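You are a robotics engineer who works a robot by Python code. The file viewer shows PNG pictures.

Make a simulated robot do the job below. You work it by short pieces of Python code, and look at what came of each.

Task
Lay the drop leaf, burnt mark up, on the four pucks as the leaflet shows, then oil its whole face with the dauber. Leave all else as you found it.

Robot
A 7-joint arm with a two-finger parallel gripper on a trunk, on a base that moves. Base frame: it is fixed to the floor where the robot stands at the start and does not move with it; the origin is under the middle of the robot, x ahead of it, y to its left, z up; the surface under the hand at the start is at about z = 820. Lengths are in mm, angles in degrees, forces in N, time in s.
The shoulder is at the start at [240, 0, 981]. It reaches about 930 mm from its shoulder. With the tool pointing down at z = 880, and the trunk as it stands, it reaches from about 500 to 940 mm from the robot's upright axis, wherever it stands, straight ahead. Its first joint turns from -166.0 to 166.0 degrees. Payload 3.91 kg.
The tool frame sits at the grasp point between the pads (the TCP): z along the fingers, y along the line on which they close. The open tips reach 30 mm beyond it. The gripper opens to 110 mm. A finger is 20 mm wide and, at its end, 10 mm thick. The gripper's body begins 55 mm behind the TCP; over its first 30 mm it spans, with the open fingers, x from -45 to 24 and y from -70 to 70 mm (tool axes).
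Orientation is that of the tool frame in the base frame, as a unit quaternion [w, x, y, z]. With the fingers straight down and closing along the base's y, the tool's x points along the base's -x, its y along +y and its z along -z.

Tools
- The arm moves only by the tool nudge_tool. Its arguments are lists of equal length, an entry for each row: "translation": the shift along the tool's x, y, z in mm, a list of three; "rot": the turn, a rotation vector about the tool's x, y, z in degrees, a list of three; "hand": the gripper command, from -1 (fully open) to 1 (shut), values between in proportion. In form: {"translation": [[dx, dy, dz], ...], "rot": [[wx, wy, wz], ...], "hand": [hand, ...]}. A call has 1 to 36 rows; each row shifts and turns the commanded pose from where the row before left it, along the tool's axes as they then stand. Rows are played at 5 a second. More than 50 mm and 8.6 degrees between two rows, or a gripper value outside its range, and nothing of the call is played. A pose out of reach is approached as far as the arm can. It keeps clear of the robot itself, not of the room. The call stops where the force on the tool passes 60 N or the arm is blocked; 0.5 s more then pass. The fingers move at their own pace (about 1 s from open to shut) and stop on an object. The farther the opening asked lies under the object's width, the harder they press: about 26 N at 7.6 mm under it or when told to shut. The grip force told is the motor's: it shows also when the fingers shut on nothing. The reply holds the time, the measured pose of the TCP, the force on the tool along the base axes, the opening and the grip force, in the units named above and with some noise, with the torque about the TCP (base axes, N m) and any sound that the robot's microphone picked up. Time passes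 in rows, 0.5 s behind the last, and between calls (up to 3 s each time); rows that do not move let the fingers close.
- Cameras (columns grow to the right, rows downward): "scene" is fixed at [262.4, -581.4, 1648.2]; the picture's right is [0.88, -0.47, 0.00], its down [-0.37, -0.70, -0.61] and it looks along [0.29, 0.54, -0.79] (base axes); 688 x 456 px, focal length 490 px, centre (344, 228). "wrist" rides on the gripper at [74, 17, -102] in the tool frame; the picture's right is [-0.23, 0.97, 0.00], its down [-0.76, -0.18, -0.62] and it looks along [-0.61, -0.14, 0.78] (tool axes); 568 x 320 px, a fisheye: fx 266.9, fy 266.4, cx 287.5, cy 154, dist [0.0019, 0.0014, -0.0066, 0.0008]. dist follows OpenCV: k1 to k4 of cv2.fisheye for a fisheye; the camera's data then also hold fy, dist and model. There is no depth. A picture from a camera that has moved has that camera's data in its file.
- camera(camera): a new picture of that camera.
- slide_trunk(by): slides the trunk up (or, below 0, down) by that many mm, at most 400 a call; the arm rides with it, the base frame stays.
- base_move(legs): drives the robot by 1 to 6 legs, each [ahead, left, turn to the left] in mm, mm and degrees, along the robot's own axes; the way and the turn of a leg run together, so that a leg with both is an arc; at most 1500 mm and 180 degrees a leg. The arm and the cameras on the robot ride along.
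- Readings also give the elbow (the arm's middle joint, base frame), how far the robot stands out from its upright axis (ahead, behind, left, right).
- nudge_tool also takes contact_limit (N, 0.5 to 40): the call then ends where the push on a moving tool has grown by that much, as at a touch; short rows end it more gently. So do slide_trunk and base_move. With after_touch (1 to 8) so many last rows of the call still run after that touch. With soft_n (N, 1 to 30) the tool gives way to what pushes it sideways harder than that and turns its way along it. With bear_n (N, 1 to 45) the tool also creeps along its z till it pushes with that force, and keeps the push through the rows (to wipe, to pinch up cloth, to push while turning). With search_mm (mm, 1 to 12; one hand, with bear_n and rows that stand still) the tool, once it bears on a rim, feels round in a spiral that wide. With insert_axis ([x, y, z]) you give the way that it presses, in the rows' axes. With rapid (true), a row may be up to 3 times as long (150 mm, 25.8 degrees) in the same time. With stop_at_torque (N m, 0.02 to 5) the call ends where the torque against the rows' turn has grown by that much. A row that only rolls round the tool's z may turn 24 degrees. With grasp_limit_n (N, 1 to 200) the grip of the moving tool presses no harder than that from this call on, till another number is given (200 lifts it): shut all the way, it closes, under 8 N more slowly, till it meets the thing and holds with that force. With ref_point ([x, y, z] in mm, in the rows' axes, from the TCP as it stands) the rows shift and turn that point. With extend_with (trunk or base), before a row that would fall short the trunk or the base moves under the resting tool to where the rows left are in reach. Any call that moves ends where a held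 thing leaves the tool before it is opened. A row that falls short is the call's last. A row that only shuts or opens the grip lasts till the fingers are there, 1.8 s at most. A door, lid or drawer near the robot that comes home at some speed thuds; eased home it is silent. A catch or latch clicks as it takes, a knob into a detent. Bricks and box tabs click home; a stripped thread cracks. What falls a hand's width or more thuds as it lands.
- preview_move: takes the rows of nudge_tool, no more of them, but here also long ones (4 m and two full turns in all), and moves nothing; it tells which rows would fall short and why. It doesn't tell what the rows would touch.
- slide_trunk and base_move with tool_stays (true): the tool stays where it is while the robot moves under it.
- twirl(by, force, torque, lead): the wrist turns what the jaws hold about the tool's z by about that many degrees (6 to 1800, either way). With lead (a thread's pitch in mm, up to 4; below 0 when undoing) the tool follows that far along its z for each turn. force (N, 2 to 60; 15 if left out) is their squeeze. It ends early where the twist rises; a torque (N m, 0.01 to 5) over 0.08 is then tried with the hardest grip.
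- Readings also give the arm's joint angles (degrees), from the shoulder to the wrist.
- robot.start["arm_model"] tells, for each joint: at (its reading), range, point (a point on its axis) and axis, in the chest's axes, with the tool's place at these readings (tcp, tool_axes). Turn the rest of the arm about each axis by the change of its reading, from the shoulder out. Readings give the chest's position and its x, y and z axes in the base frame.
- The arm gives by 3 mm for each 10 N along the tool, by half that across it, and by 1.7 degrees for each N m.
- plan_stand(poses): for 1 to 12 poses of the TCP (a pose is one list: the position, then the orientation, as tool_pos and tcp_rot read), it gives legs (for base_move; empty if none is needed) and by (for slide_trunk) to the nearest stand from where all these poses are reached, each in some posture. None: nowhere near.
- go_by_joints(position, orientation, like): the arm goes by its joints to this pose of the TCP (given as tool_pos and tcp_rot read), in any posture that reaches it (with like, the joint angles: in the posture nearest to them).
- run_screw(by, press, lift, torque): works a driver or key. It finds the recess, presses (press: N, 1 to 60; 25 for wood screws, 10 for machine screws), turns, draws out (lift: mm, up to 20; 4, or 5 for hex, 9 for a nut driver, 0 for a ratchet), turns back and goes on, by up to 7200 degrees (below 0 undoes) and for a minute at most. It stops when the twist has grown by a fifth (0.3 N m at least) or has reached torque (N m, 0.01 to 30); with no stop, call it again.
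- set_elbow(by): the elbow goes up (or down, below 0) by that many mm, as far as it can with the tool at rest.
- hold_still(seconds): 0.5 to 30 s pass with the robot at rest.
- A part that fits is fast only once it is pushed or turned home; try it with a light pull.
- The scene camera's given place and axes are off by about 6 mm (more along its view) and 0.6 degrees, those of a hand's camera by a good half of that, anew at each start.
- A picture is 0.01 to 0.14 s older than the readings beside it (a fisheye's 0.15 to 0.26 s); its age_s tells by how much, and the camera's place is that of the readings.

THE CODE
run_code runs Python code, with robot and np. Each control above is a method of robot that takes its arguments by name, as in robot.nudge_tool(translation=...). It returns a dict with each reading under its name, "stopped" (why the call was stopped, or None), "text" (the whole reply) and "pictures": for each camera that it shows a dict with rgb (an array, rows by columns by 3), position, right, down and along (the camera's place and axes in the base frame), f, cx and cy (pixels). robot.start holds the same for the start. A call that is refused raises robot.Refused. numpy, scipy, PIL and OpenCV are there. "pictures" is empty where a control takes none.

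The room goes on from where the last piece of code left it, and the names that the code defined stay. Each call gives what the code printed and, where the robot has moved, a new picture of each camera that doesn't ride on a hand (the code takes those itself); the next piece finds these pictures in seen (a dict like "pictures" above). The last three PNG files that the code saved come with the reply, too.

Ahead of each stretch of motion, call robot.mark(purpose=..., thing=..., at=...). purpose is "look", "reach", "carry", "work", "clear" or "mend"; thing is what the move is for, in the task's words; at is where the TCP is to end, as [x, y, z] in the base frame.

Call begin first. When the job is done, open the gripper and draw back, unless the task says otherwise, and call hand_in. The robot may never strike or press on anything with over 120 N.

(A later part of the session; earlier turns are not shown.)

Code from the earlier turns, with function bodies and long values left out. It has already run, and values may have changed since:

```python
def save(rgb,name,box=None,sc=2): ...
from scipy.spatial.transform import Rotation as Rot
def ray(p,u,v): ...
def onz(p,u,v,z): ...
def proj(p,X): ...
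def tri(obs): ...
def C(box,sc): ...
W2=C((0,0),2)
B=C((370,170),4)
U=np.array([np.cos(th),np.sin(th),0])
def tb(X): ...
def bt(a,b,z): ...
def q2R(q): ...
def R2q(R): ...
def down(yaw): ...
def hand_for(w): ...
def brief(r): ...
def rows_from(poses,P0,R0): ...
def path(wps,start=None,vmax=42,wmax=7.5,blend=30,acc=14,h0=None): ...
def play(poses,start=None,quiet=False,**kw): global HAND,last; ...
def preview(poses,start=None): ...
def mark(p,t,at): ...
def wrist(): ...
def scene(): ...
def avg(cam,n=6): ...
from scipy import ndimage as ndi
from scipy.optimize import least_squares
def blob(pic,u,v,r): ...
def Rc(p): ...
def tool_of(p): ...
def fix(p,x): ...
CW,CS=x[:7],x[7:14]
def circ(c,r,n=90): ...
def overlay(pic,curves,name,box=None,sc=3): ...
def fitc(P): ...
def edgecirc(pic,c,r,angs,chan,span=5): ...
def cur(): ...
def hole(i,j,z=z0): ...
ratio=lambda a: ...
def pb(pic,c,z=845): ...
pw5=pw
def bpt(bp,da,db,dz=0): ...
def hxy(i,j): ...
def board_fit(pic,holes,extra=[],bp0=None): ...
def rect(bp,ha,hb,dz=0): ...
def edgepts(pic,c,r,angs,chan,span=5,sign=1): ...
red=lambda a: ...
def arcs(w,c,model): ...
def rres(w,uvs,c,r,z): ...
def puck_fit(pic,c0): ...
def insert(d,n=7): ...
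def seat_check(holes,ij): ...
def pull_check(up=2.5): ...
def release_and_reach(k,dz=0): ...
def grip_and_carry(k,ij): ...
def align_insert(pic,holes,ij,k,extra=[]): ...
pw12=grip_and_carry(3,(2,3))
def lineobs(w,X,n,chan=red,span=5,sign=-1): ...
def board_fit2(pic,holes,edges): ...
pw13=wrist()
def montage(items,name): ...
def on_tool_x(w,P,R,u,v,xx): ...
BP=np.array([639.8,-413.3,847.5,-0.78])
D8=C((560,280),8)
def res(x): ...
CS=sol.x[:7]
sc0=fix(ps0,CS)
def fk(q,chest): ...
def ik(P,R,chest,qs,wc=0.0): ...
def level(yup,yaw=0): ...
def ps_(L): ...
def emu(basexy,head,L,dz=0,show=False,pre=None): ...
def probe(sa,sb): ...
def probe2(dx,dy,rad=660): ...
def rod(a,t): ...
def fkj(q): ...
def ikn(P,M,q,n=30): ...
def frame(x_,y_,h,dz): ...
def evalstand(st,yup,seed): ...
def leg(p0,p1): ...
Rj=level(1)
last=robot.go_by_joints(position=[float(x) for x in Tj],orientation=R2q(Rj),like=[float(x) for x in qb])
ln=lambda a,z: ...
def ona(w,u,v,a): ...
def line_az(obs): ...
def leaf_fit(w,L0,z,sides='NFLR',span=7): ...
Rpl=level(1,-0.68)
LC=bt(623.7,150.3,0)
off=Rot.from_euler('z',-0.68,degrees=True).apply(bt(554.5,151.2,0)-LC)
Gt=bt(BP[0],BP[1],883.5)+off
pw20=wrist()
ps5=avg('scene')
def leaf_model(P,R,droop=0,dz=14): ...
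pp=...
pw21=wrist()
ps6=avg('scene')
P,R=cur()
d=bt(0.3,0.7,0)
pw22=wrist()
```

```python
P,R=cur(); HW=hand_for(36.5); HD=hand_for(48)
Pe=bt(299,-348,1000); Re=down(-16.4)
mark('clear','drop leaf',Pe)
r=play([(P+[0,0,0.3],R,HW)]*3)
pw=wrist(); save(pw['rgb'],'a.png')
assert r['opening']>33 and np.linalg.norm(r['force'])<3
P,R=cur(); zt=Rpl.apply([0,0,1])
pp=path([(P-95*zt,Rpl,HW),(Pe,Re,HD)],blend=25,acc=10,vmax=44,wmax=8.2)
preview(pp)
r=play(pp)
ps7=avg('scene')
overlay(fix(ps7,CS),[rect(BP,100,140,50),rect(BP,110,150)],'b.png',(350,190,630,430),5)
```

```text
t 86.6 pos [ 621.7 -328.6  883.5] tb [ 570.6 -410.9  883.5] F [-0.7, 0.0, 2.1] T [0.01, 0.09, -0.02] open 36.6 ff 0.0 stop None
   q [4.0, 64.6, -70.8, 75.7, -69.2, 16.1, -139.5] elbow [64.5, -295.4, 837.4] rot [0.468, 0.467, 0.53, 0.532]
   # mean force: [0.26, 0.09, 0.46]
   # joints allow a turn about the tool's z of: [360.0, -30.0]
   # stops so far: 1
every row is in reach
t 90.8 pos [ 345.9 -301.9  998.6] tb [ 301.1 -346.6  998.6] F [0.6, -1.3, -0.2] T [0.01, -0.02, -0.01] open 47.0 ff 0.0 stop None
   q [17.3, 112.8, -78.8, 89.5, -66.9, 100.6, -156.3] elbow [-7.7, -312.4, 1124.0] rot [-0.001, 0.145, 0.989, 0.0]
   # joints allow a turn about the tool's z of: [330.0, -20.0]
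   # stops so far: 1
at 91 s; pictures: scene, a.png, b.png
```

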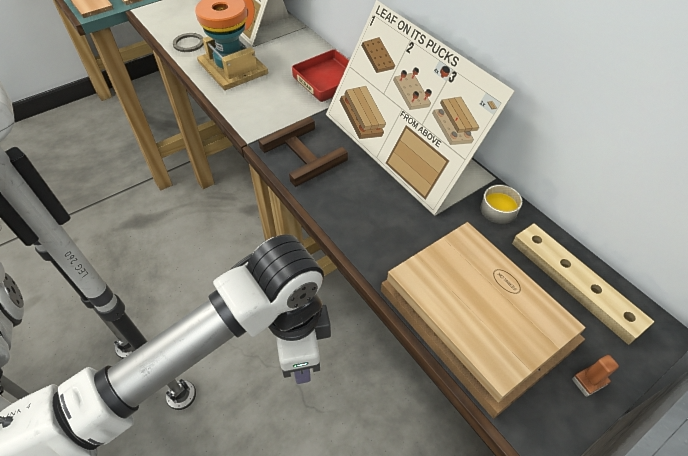

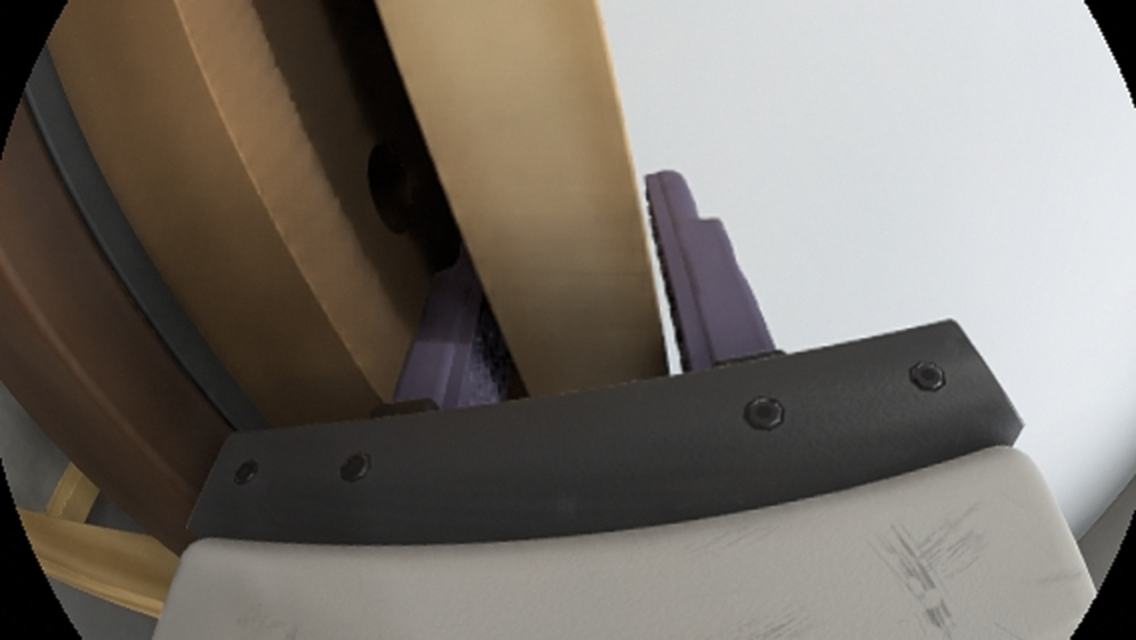

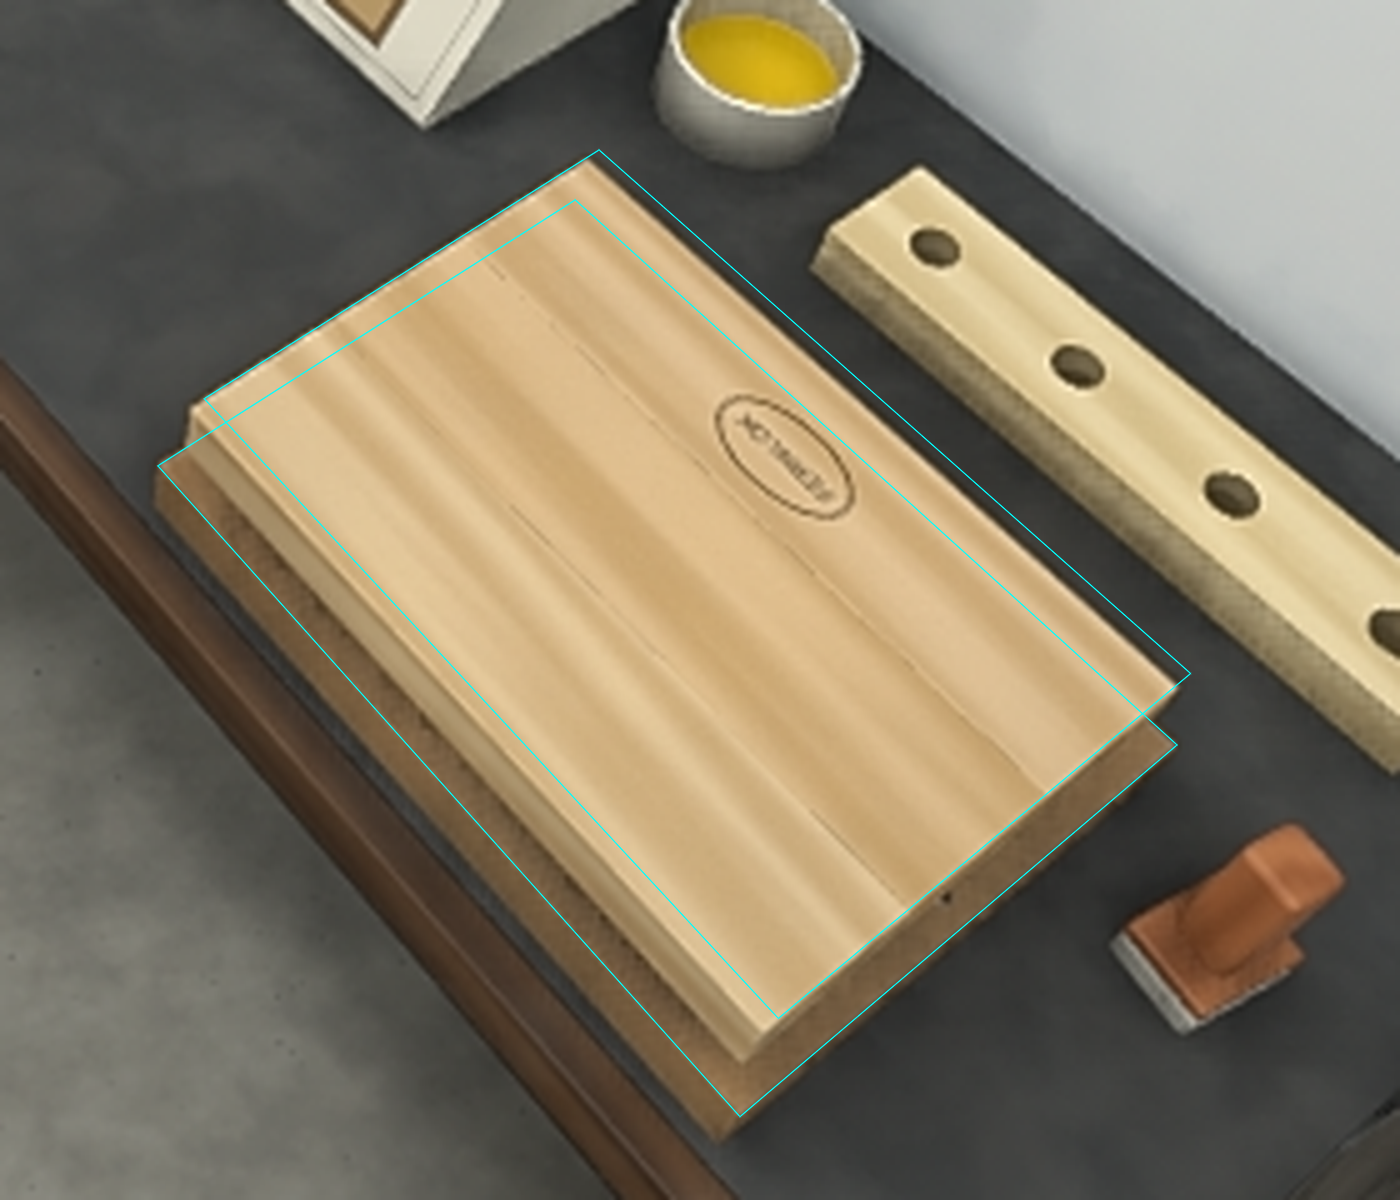

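```python
def leaf_fit(pic,L0):
    w=fix(pic,CS); L0=np.array(L0,float); E=[]
    ed=[((100,b),(1,0)) for b in np.linspace(-120,120,9)]+[((a,140),(0,1)) for a in np.linspace(-80,80,9)]+[((a,-140),(0,-1)) for a in np.linspace(-80,80,9)]+[((-100,b),(-1,0)) for b in np.linspace(-120,120,9)]
    for d,n in ed: E.append((d,n,lineobs(w,bpt(L0,*d),bpt(L0,*n)-bpt(L0,0,0),span=4)))
    f=least_squares(lambda b:[(onz(w,*uv,L0[2])-bpt([b[0],b[1],L0[2],b[2]],*d))@(bpt(L0,*n)-bpt(L0,0,0)) for d,n,uv in E],L0[[0,1,3]],loss='soft_l1',f_scale=.5)
    print('leaf - board',(f.x-BP[[0,1,3]]).round(2).tolist(),'res',f.fun.reshape(4,9).mean(1).round(2).tolist()); return np.array([f.x[0],f.x[1],L0[2],f.x[2]])
LPo=leaf_fit(ps7,BP+[-7,0,50,0])
mark('mend','drop leaf',bt(530,-412,910))
last=robot.base_move(legs=[leg(list(last['robot x, y, heading']),[45,170,-66])]); brief(last); print(last['robot x, y, heading'])
Rb=down(7.9+BP[3])
Pp_=bpt(BP,-124,0,62)
pp=path([(Pp_+[0,0,40],Rb,HD),(Pp_,Rb,HD)],acc=9); preview(pp)
play(pp+[pp[-1]])
pw23=avg('wrist'); w=fix(pw23,CW)
overlay(w,[rect(LPo,100,140),rect(BP,110,150)],'a.png',None,2)
```

```text
leaf - board [-7.21, -0.62, -0.04] res [-0.06, 0.25, 0.45, -0.06]
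t 92.8 pos [ 564.1 -343.4  999.1] tb [ 511.5 -417.7  999.1] F [-0.4, 0.1, 0.4] T [0.0, 0.01, -0.01] open 47.0 ff 0.1 stop None
   q [17.3, 112.7, -78.8, 89.5, -66.8, 100.6, -156.3] elbow [212.4, -375.2, 1123.5] rot [-0.001, 0.116, 0.993, 0.001]
   # stops so far: 1
[44.0, 168.8, -66.2]
every row is in reach
t 94.8 pos [ 568.2 -335.6  909.3] tb [ 516.7 -410.5  909.3] F [0.7, 1.0, 0.6] T [0.02, 0.04, -0.01] open 47.0 ff 0.0 stop None
   q [17.3, 102.6, -81.2, 96.7, -76.3, 97.2, -172.0] elbow [215.1, -397.4, 1064.3] rot [-0.001, -0.062, 0.998, 0.001]
   # joints allow a turn about the tool's z of: [350.0, 0.0]
   # stops so far: 1
at 95 s; pictures: scene, a.png
```

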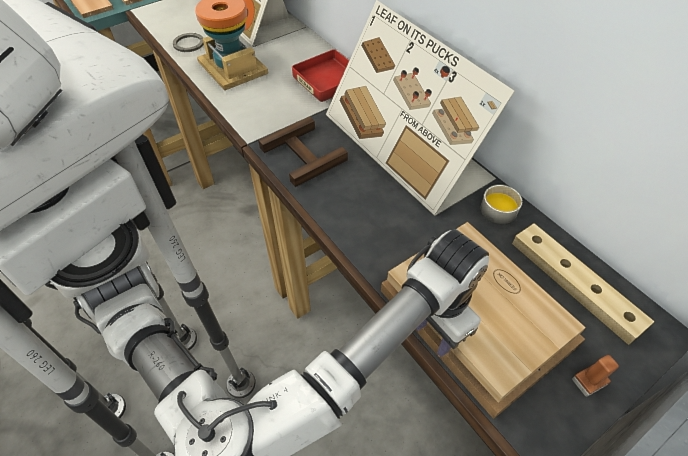

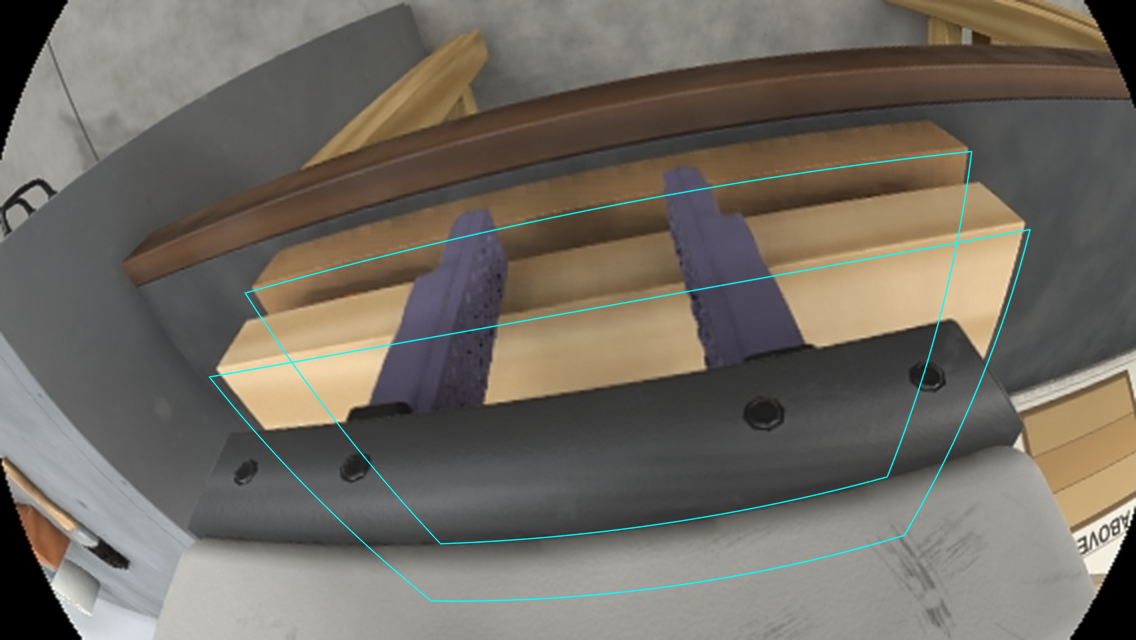

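```python
save(pw23['rgb'],'a.png',(95,115,165,205),10); save(pw23['rgb'],'b.png',(450,50,530,130),10)
for z in (847.5,849,850.5): 
    X=[tb(onz(w,*W2(*q),z)) for q in [(252,290),(968,149)]]; print(z,X,X[1][1]-X[0][1])
for z in (897.5,899,900.5,902): 
    X=[tb(onz(w,*W2(*q),z)) for q in [(216,371),(1026,223)]]; print(z,X,X[1][1]-X[0][1])
for z in (869.5,871,872.5): 
    X=[tb(onz(w,*W2(*q),z)) for q in [(245,321),(980,182)]]; print(z,X,X[1][1]-X[0][1])
P,R=cur(); print(tb(P),(R*Rb.inv()).as_rotvec(degrees=True))
preview([(P+15*U,R,HD)])
```

```text
847.5 [array([ 527.6, -557. ,  847.5]), array([ 530.9, -263.6,  847.5])] 293.37899137722843
849 [array([ 526.9, -555.5,  849. ]), array([ 530.1, -264.8,  849. ])] 290.6364497653052
850.5 [array([ 526.1, -554. ,  850.5]), array([ 529.3, -266.1,  850.5])] 287.8939081533821
897.5 [array([ 528.8, -546.6,  897.5]), array([ 532. , -275. ,  897.5])] 271.6227617500908
899 [array([ 527.7, -544.5,  899. ]), array([ 530.8, -276.6,  899. ])] 267.934242893295
900.5 [array([ 526.5, -542.5,  900.5]), array([ 529.7, -278.2,  900.5])] 264.2457240364993
902 [array([ 525.4, -540.4,  902. ]), array([ 528.5, -279.9,  902. ])] 260.55720517970354
869.5 [array([ 528.6, -548. ,  869.5]), array([ 532.5, -274. ,  869.5])] 274.05225975502543
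871 [array([ 527.7, -546.4,  871. ]), array([ 531.6, -275.3,  871. ])] 271.0833293191431
872.5 [array([ 526.8, -544.7,  872.5]), array([ 530.7, -276.6,  872.5])] 268.1143988832609
[ 516.2 -410.8  908.9] [ 0.  0. -0.]
every row is in reach
at 95 s; pictures: scene, a.png, b.png
```

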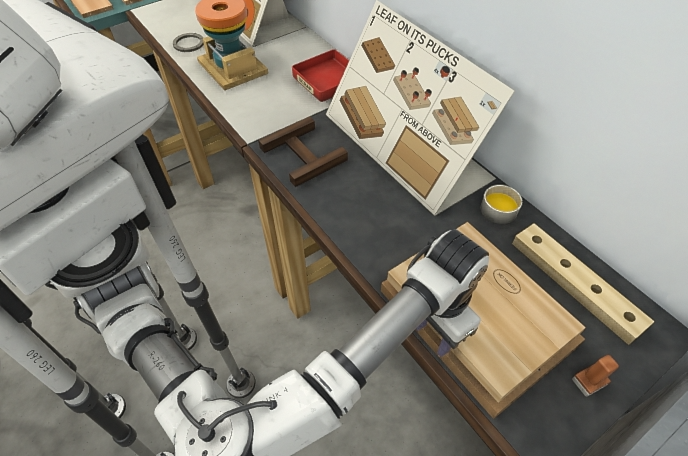

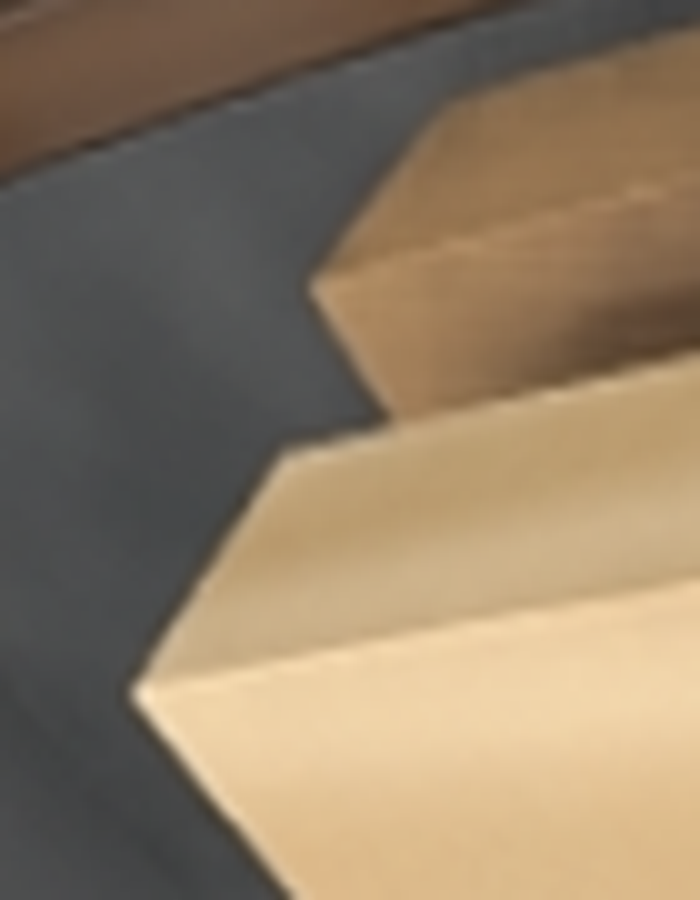

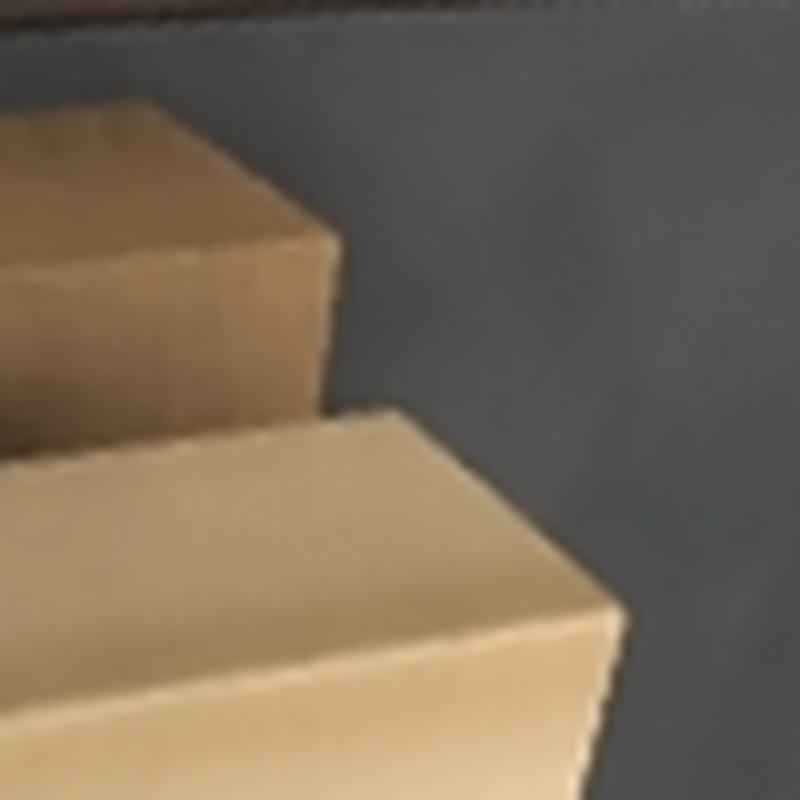

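```python
Ub=bpt(BP,1,0)-bpt(BP,0,0); Vb=bpt(BP,0,1)-bpt(BP,0,0)
mark('mend','drop leaf',P+14.5*Ub)
r=play([(P+d_*Ub,R,HD) for d_ in (4,8,11,14,16,16)])
ps8=avg('scene'); pw24=avg('wrist'); w=fix(pw24,CW)
overlay(fix(ps8,CS),[rect(BP,100,140,50),rect(BP,110,150)],'b.png',(350,190,630,430),5)
save(pw24['rgb'],'a.png')
LPo=leaf_fit(ps8,BP+[0,0,50,0])
```

```text
t 96.2 pos [ 582.8 -334.8  909.6] tb [ 531.3 -411.7  909.6] F [-1.9, -0.4, -0.2] T [0.0, 0.04, -0.02] open 47.0 ff 0.1 stop None
   q [14.8, 102.6, -81.8, 94.0, -76.6, 97.2, -172.2] elbow [231.8, -390.3, 1058.0] rot [-0.001, -0.06, 0.998, 0.001]
   # joints allow a turn about the tool's z of: [350.0, 0.0]
   # stops so far: 1
leaf - board [2.04, -0.86, -0.18] res [0.16, 1.29, 0.28, 1.59]
at 96 s; pictures: scene, b.png, a.png
```

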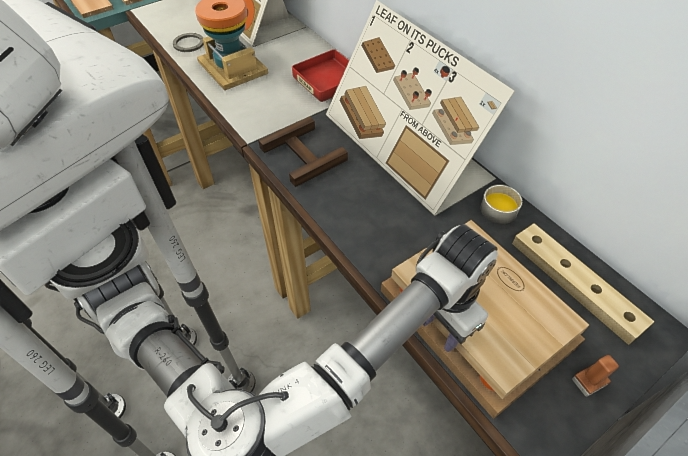

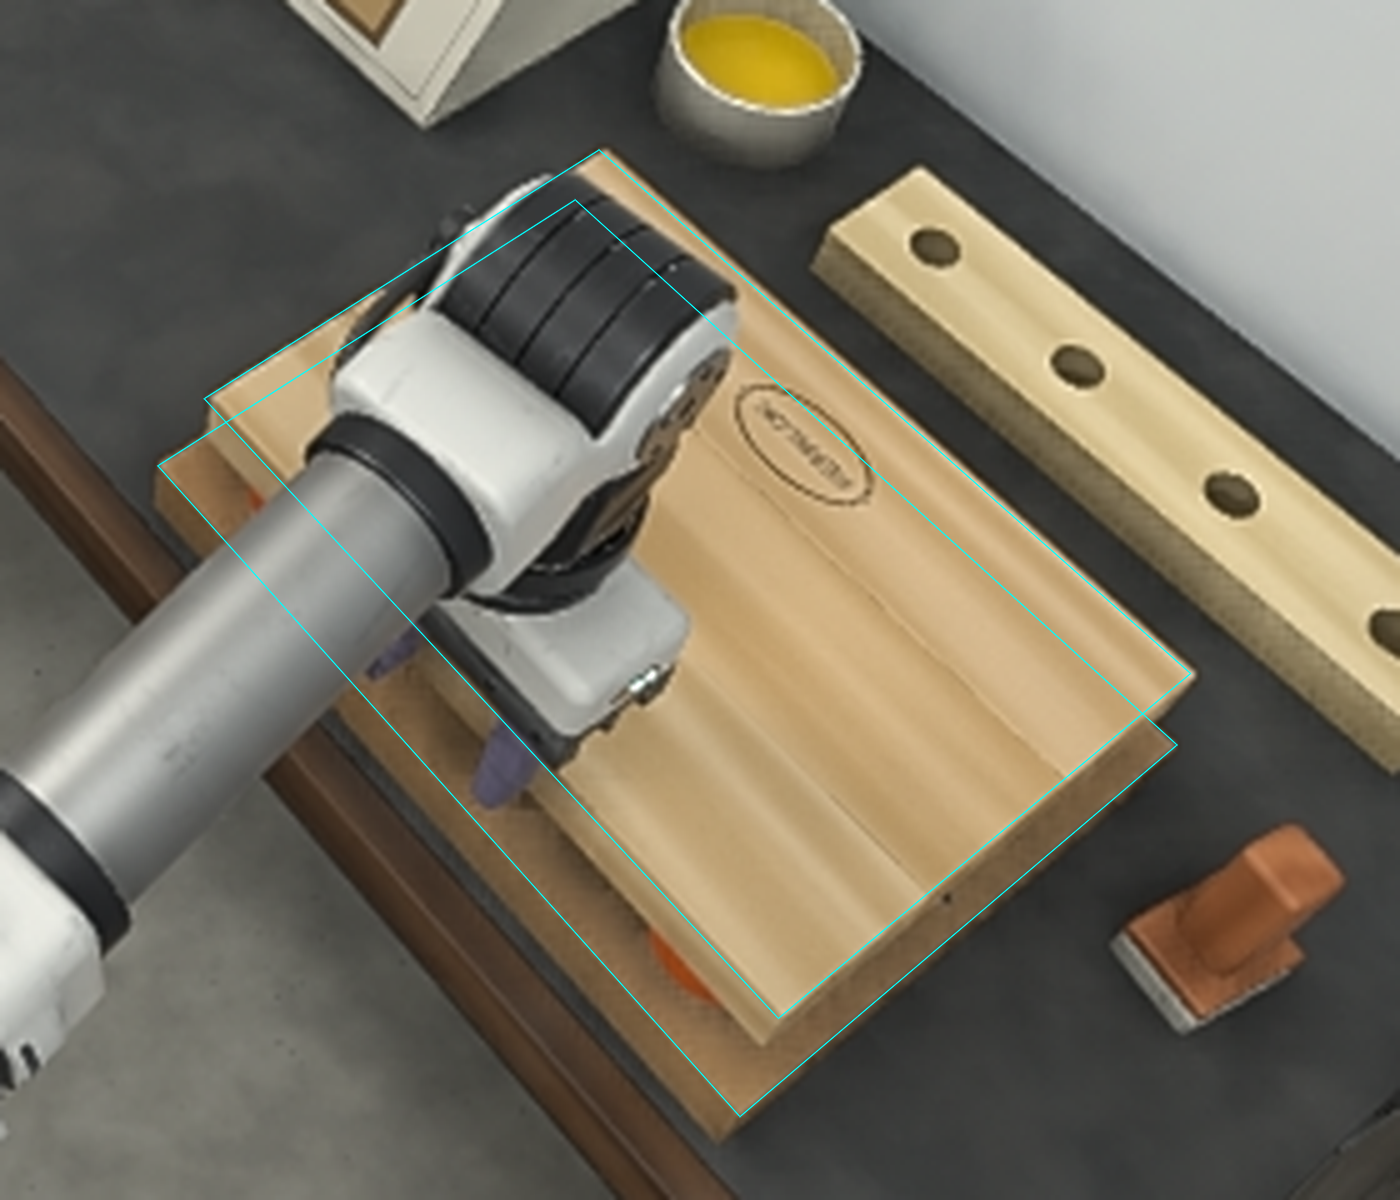

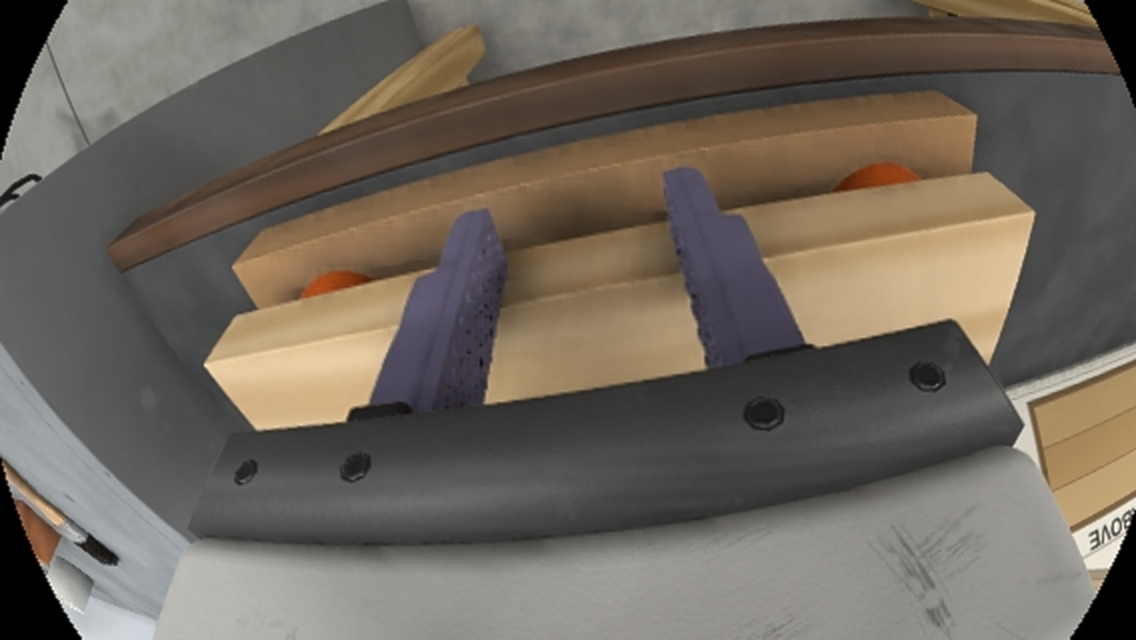

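```python
P,R=cur()
mark('clear','drop leaf',[555,-351,970])
play(path([(P-8*Ub+[0,0,3],R,HD),([555,-351,970],down(-13.3),HD)],blend=8,acc=10))
ps9=avg('scene')
mark('reach','dauber',bt(706,-617,885))
last=robot.base_move(legs=[leg(list(last['robot x, y, heading']),[182,-103,-55])]); brief(last); print(last['robot x, y, heading'])
pw25=avg('wrist'); save(pw25['rgb'],'a.png'); ps10=avg('scene')
```

```text
t 98.0 pos [ 555.9 -350.7  970. ] tb [ 502.4 -423.8  970. ] F [0.5, 0.0, 0.2] T [0.02, 0.01, -0.03] open 47.0 ff 0.0 stop None
   q [19.1, 108.1, -77.7, 93.1, -71.1, 100.4, -155.2] elbow [204.3, -386.6, 1097.1] rot [0.004, 0.116, 0.993, -0.001]
   # joints allow a turn about the tool's z of: [330.0, -20.0]
   # stops so far: 1
t 100.3 pos [ 790.6 -511.7  969.8] tb [ 712.8 -615.5  969.8] F [0.3, 0.8, -0.2] T [0.01, 0.03, 0.02] open 47.0 ff 0.1 stop None
   q [19.1, 108.1, -77.7, 93.1, -71.2, 100.4, -155.2] elbow [453.4, -618.6, 1095.8] rot [0.003, 0.015, 1.0, -0.001]
   # stops so far: 1
[186.4, -107.6, -54.7]
at 100 s; pictures: scene, a.png
```

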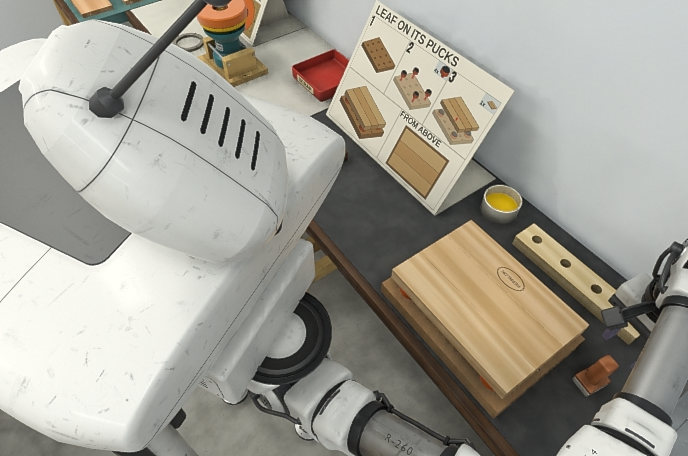

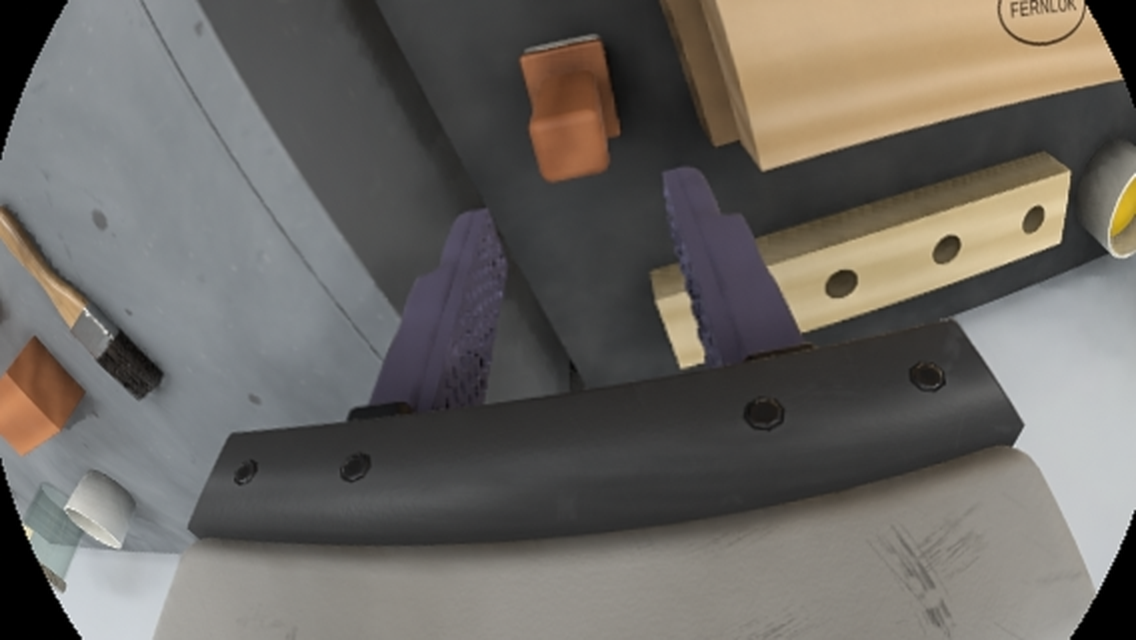

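```python
LPo=leaf_fit(ps10,BP+[1.5,0,50,0])
w=fix(pw25,CW); sc=fix(ps10,CS)
save(pw25['rgb'],'a.png',(245,5,325,100),10)
for z in (900,902): print('top',tb(onz(w,*W2(570,146),z)))
print([tb(onz(w,*W2(*q),836)) for q in [(520,56),(602,39),(620,135)]])
print(tb(tri([(w,*W2(570,146)),(fix(pw12,CW),*W2(264,318)),(fix(pw13,CW),*W2(224,387)),(sc,*D8(392,666))])[0]))
def rimpts(w,c,r,span=6):
    img=np.asarray(w['rgb'],float)[...,2]; out=[]
    for t in np.radians(np.arange(0,360,10)):
        rr=np.arange(r-span,r+span,0.1); uv=np.array([proj(w,c+q*np.array([np.cos(t),np.sin(t),0])) for q in rr])
        out.append(uv[np.argmax(ndi.gaussian_filter1d(ndi.map_coordinates(img,[uv[:,1],uv[:,0]],order=1),4))])
    return out
cobs=[(fix(pw5,CW),[W2(*q) for q in [(850,240),(915,322),(1043,185),(980,102),(900,142),(1010,275),(865,300),(1025,125)]]),(sc0,[B(*q) for q in [(456,103),(520,60),(609,125),(550,168),(480,150),(585,82)]]),(fix(pw12,CW),[W2(*q) for q in [(1020,408),(1034,421),(1107,342),(1097,330),(1055,350),(1080,393)]])]
f=least_squares(lambda x:np.concatenate([rres(w_,uvs,x[:3],x[3],x[2]) for w_,uvs in cobs]),[*bt(865,-260,868),38]); CUP=f.x[:3]; print('cup',tb(CUP),f.x[3],np.std(f.fun))
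oobs=[(fix(pw5,CW),[W2(*q) for q in [(1001,155),(985,210),(950,255),(900,280),(865,270)]]),(sc0,[B(*q) for q in [(470,100),(510,90),(555,102),(588,140)]])]
for o in oobs:
    for rr in (34,36): 
        f=least_squares(lambda x:rres(o[0],o[1],CUP,rr,x[0]),[845]); print('oil',rr,f.x,np.std(f.fun))
overlay(fix(pw5,CW),[circ(CUP,38),circ([CUP[0],CUP[1],821],38),circ([CUP[0],CUP[1],845],36)],'b.png',(380,15,540,180),6)
overlay(sc,[circ(CUP,38),circ([CUP[0],CUP[1],821],38),circ([CUP[0],CUP[1],845],36)],'c.png',(470,175,535,235),14)
```

```text
leaf - board [2.3, -1.01, -0.2] res [0.04, 0.21, 0.35, 0.03]
top [ 705.4 -615.2  900. ]
top [ 704.7 -614.9  902. ]
[array([ 680.2, -628.7,  836. ]), array([ 686.7, -593.5,  836. ]), array([ 731.7, -602.2,  836. ])]
[ 705.5 -616.   900.1]
cup [ 871.5 -255.3  857.9] 39.06951396864254 1.2083389773982098
oil 34 [837.2] 1.4779893643433892
oil 36 [835.] 1.15507462657222
oil 34 [838.8] 1.041514313291276
oil 36 [836.2] 0.5546266579836607
at 100 s; pictures: a.png, b.png, c.png
```

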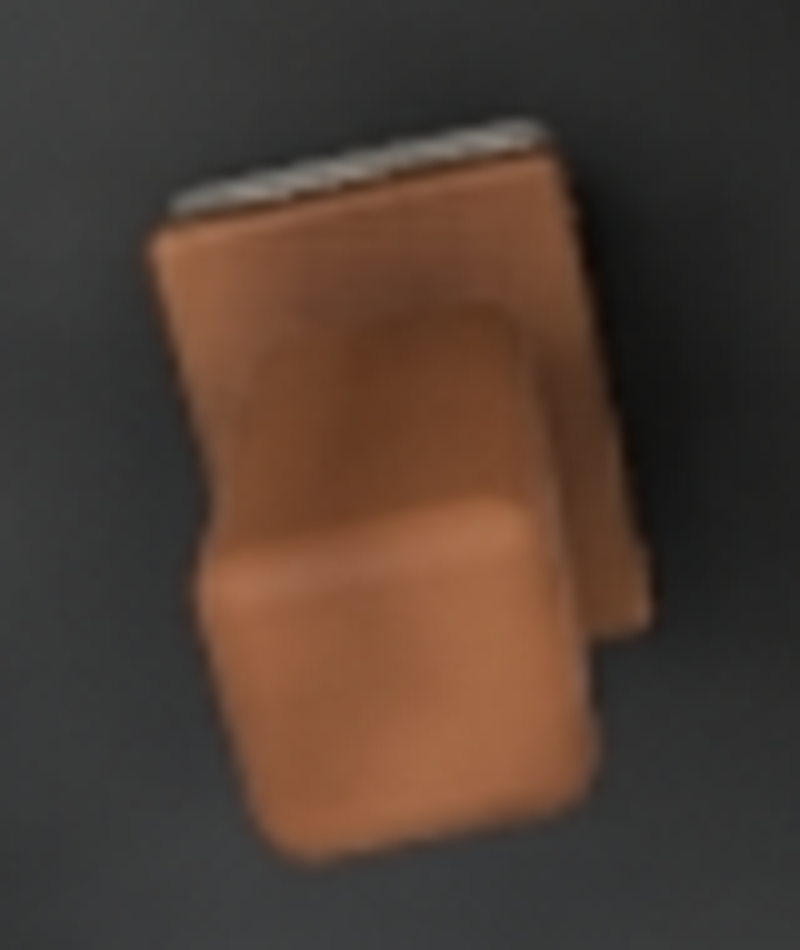

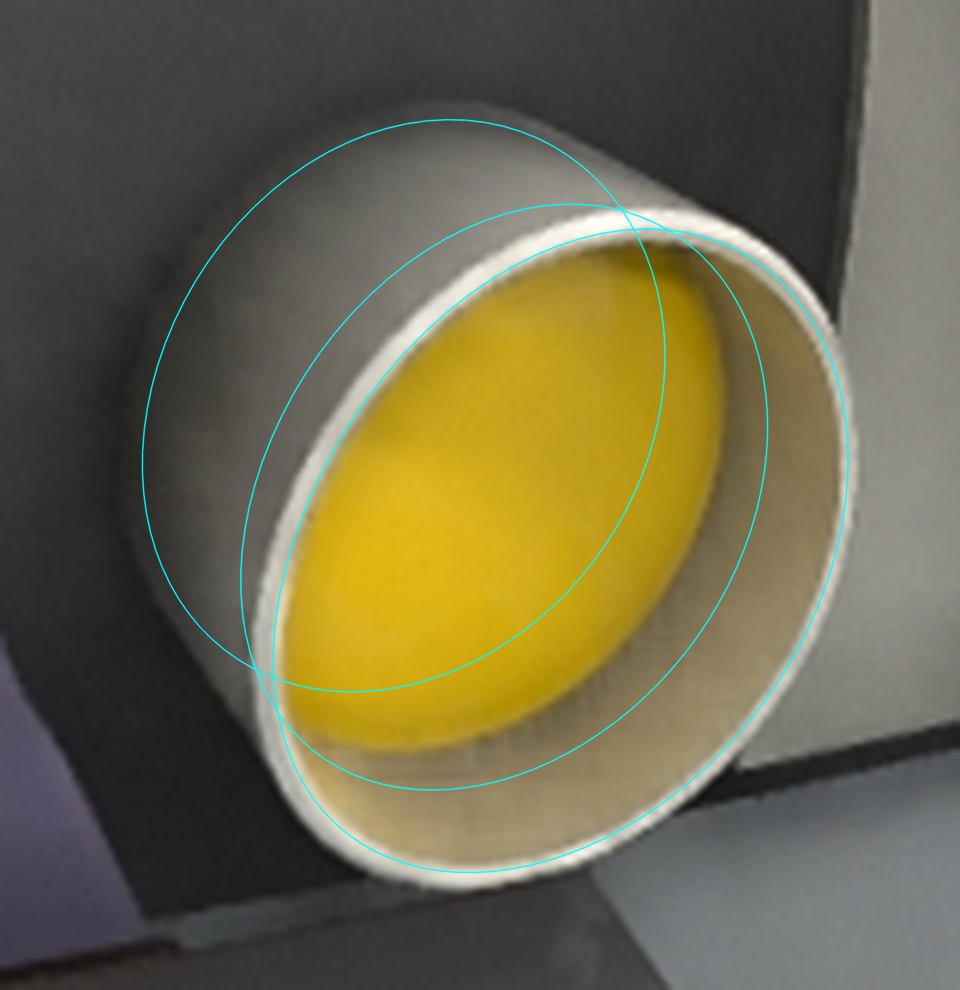

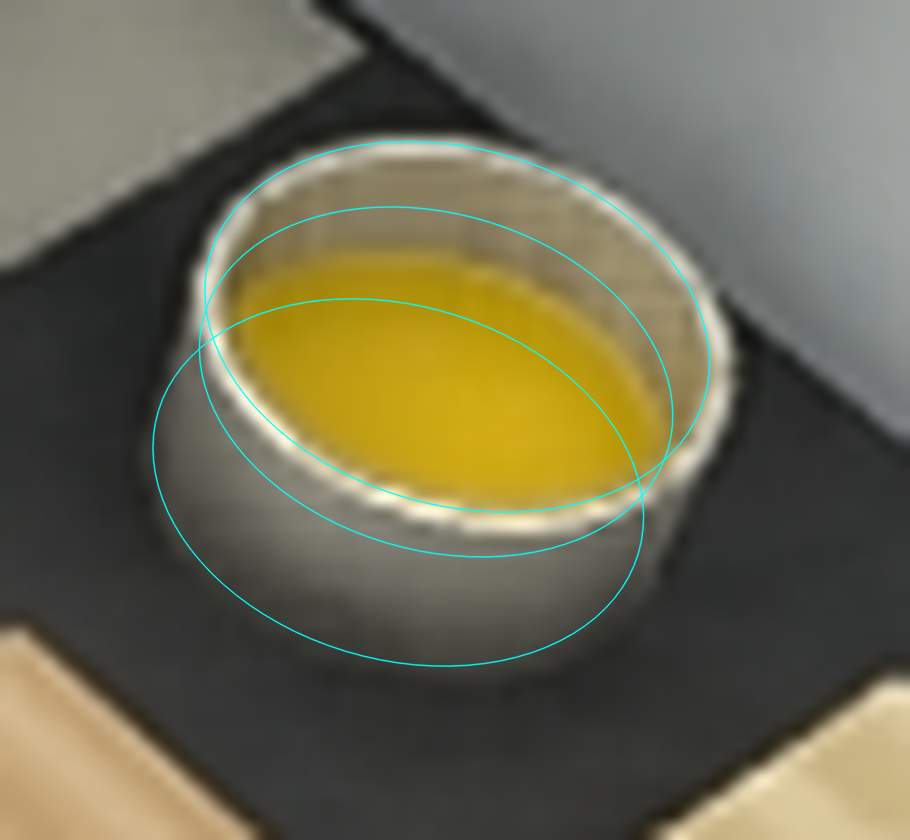

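```python
DG=bt(705.7,-615.8,876); Rd=down(-2.7); CUP=bt(870.5,-256.5,860)
mark('reach','dauber',DG)
pp=path([(DG+[0,0,60],Rd,HD),(DG,Rd,HD)],vmax=28,acc=8,blend=10)
r=play(pp); assert r['stopped'] is None and np.linalg.norm(r['force'])<3
P,R=cur(); r=play([(P,R,1)]*2); DGp,DGr=cur(); print(tb(DGp))
pw26=wrist(); save(pw26['rgb'],'b.png')
assert 18<r['opening']<28
Pc=np.array([CUP[0],CUP[1],930])
mark('carry','dauber',[CUP[0],CUP[1],882])
pp=path([(DGp+[0,0,110],Rd,1),(Pc+[0,0,45],Rb,1),(Pc,Rb,1)],blend=25,acc=10); preview(pp)
r=play(pp+[pp[-1]])
pw27=wrist(); overlay(fix(pw27,CW),[circ(CUP,39)],'a.png',None,2)
```

```text
t 101.9 pos [ 785.  -514.1  875.4] tb [ 706.9 -617.1  875.4] F [-0.1, 0.3, 0.6] T [0.01, 0.01, 0.0] open 47.0 ff 0.0 stop None
   q [21.0, 101.3, -84.5, 100.0, -77.8, 93.4, -152.1] elbow [447.1, -636.2, 1050.0] rot [-0.001, 0.022, 1.0, 0.001]
   # joints allow a turn about the tool's z of: [330.0, -20.0]
   # stops so far: 1
t 103.5 pos [ 785.1 -514.   875.4] tb [ 707.  -617.   875.4] F [-0.5, -0.5, -0.2] T [-0.01, -0.04, 0.0] open 23.3 ff 26.0 stop None
   q [21.0, 101.3, -84.5, 100.0, -77.8, 93.4, -152.1] elbow [447.1, -636.2, 1050.0] rot [-0.001, 0.022, 1.0, 0.001]
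   # mean force: [-0.04, -0.12, 0.05]
   # joints allow a turn about the tool's z of: [330.0, -20.0]
   # stops so far: 1
[ 706.8 -616.7  874. ]
every row is in reach
t 107.3 pos [ 898.3 -135.3  930.8] tb [ 871.2 -257.5  930.8] F [-0.9, -0.4, -0.7] T [0.0, 0.01, 0.01] open 23.3 ff 26.2 stop None
   q [-32.5, 108.3, -89.5, 74.2, -72.9, 95.2, -133.9] elbow [652.1, -399.6, 1090.7] rot [0.004, -0.06, 0.998, -0.002]
   # joints allow a turn about the tool's z of: [310.0, -40.0]
   # stops so far: 1
at 107 s; pictures: scene, b.png, a.png
```

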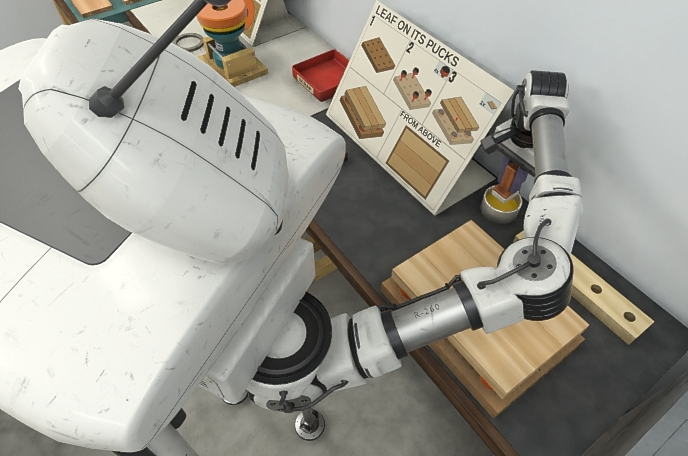

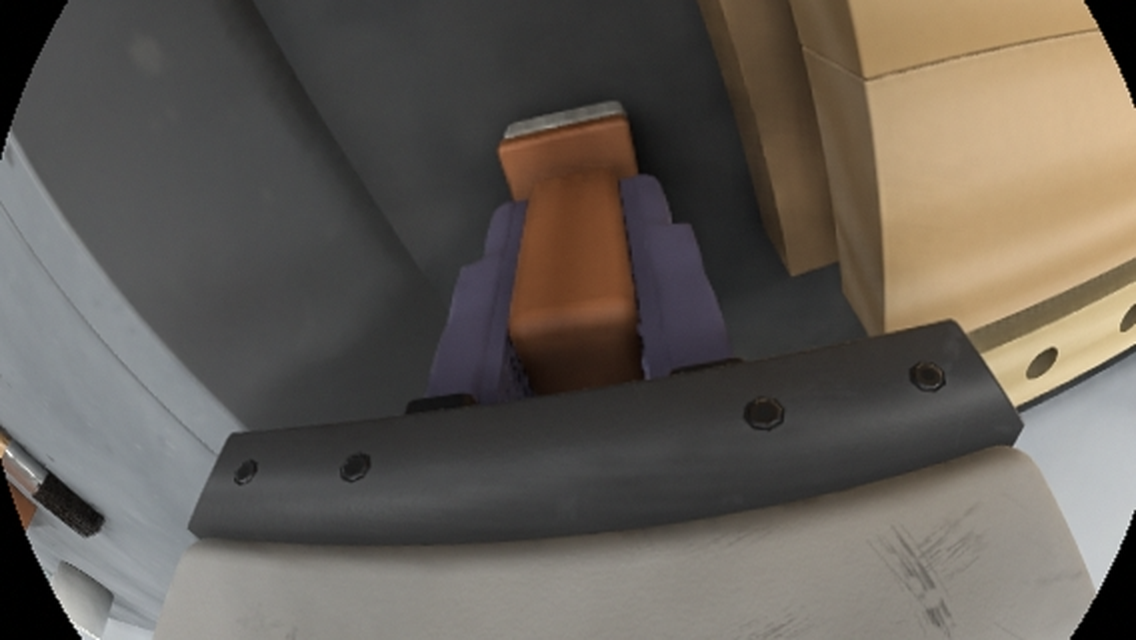

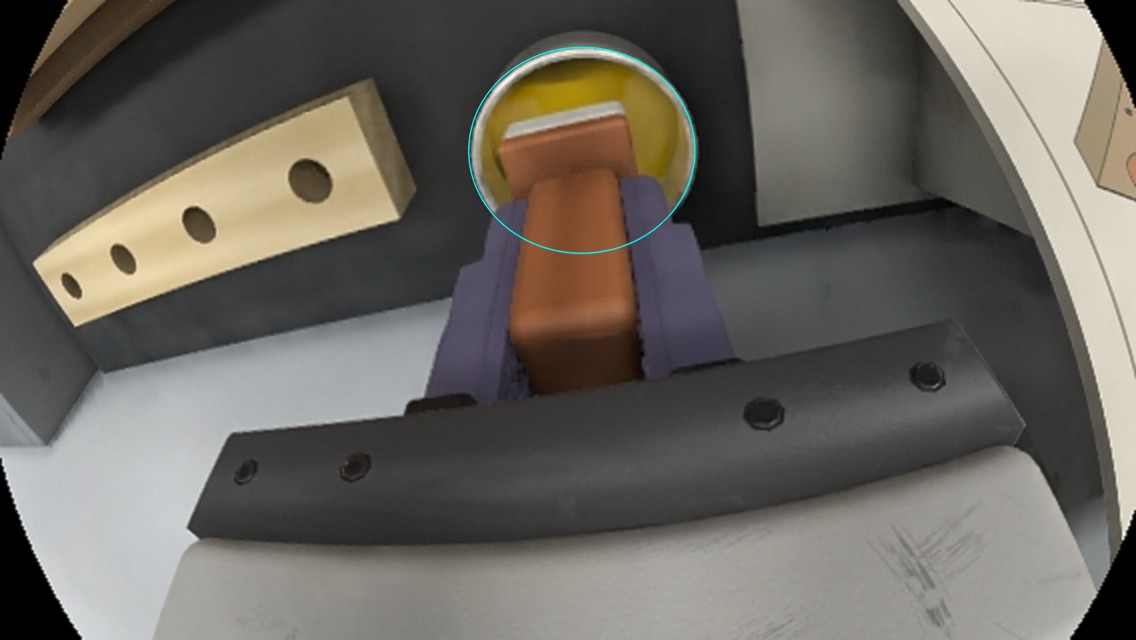

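```python
Pd=np.array([CUP[0],CUP[1],882.])+0.7*U
mark('work','dauber in the oil',Pd)
pp=path([(Pd,Rb,1)],vmax=16,acc=5)
r=play(pp+[pp[-1]]*4)
pw28=wrist(); save(pw28['rgb'],'a.png',(180,0,400,200),5)
w=fix(pw27,CW); P,R=tool_of(pw27)
print([R.inv().apply(onz(w,*W2(*q),P[2]-54.5)-P) for q in [(506,125),(620,100)]])
```

```text
t 109.4 pos [ 898.3 -134.9  881.8] tb [ 871.2 -257.1  881.8] F [0.0, 0.2, -0.5] T [-0.04, 0.01, -0.01] open 23.3 ff 25.9 stop None
   q [-31.8, 104.6, -91.8, 77.0, -75.4, 91.5, -133.2] elbow [659.8, -405.0, 1067.5] rot [0.0, -0.064, 0.998, 0.0]
   # mean force: [-0.2, -0.1, 0.08]
   # joints allow a turn about the tool's z of: [310.0, -40.0]
   # stops so far: 1
[array([ 24.2, -17.2,  54.4]), array([24.2, 17.4, 54.2])]
at 109 s; pictures: scene, a.png
```

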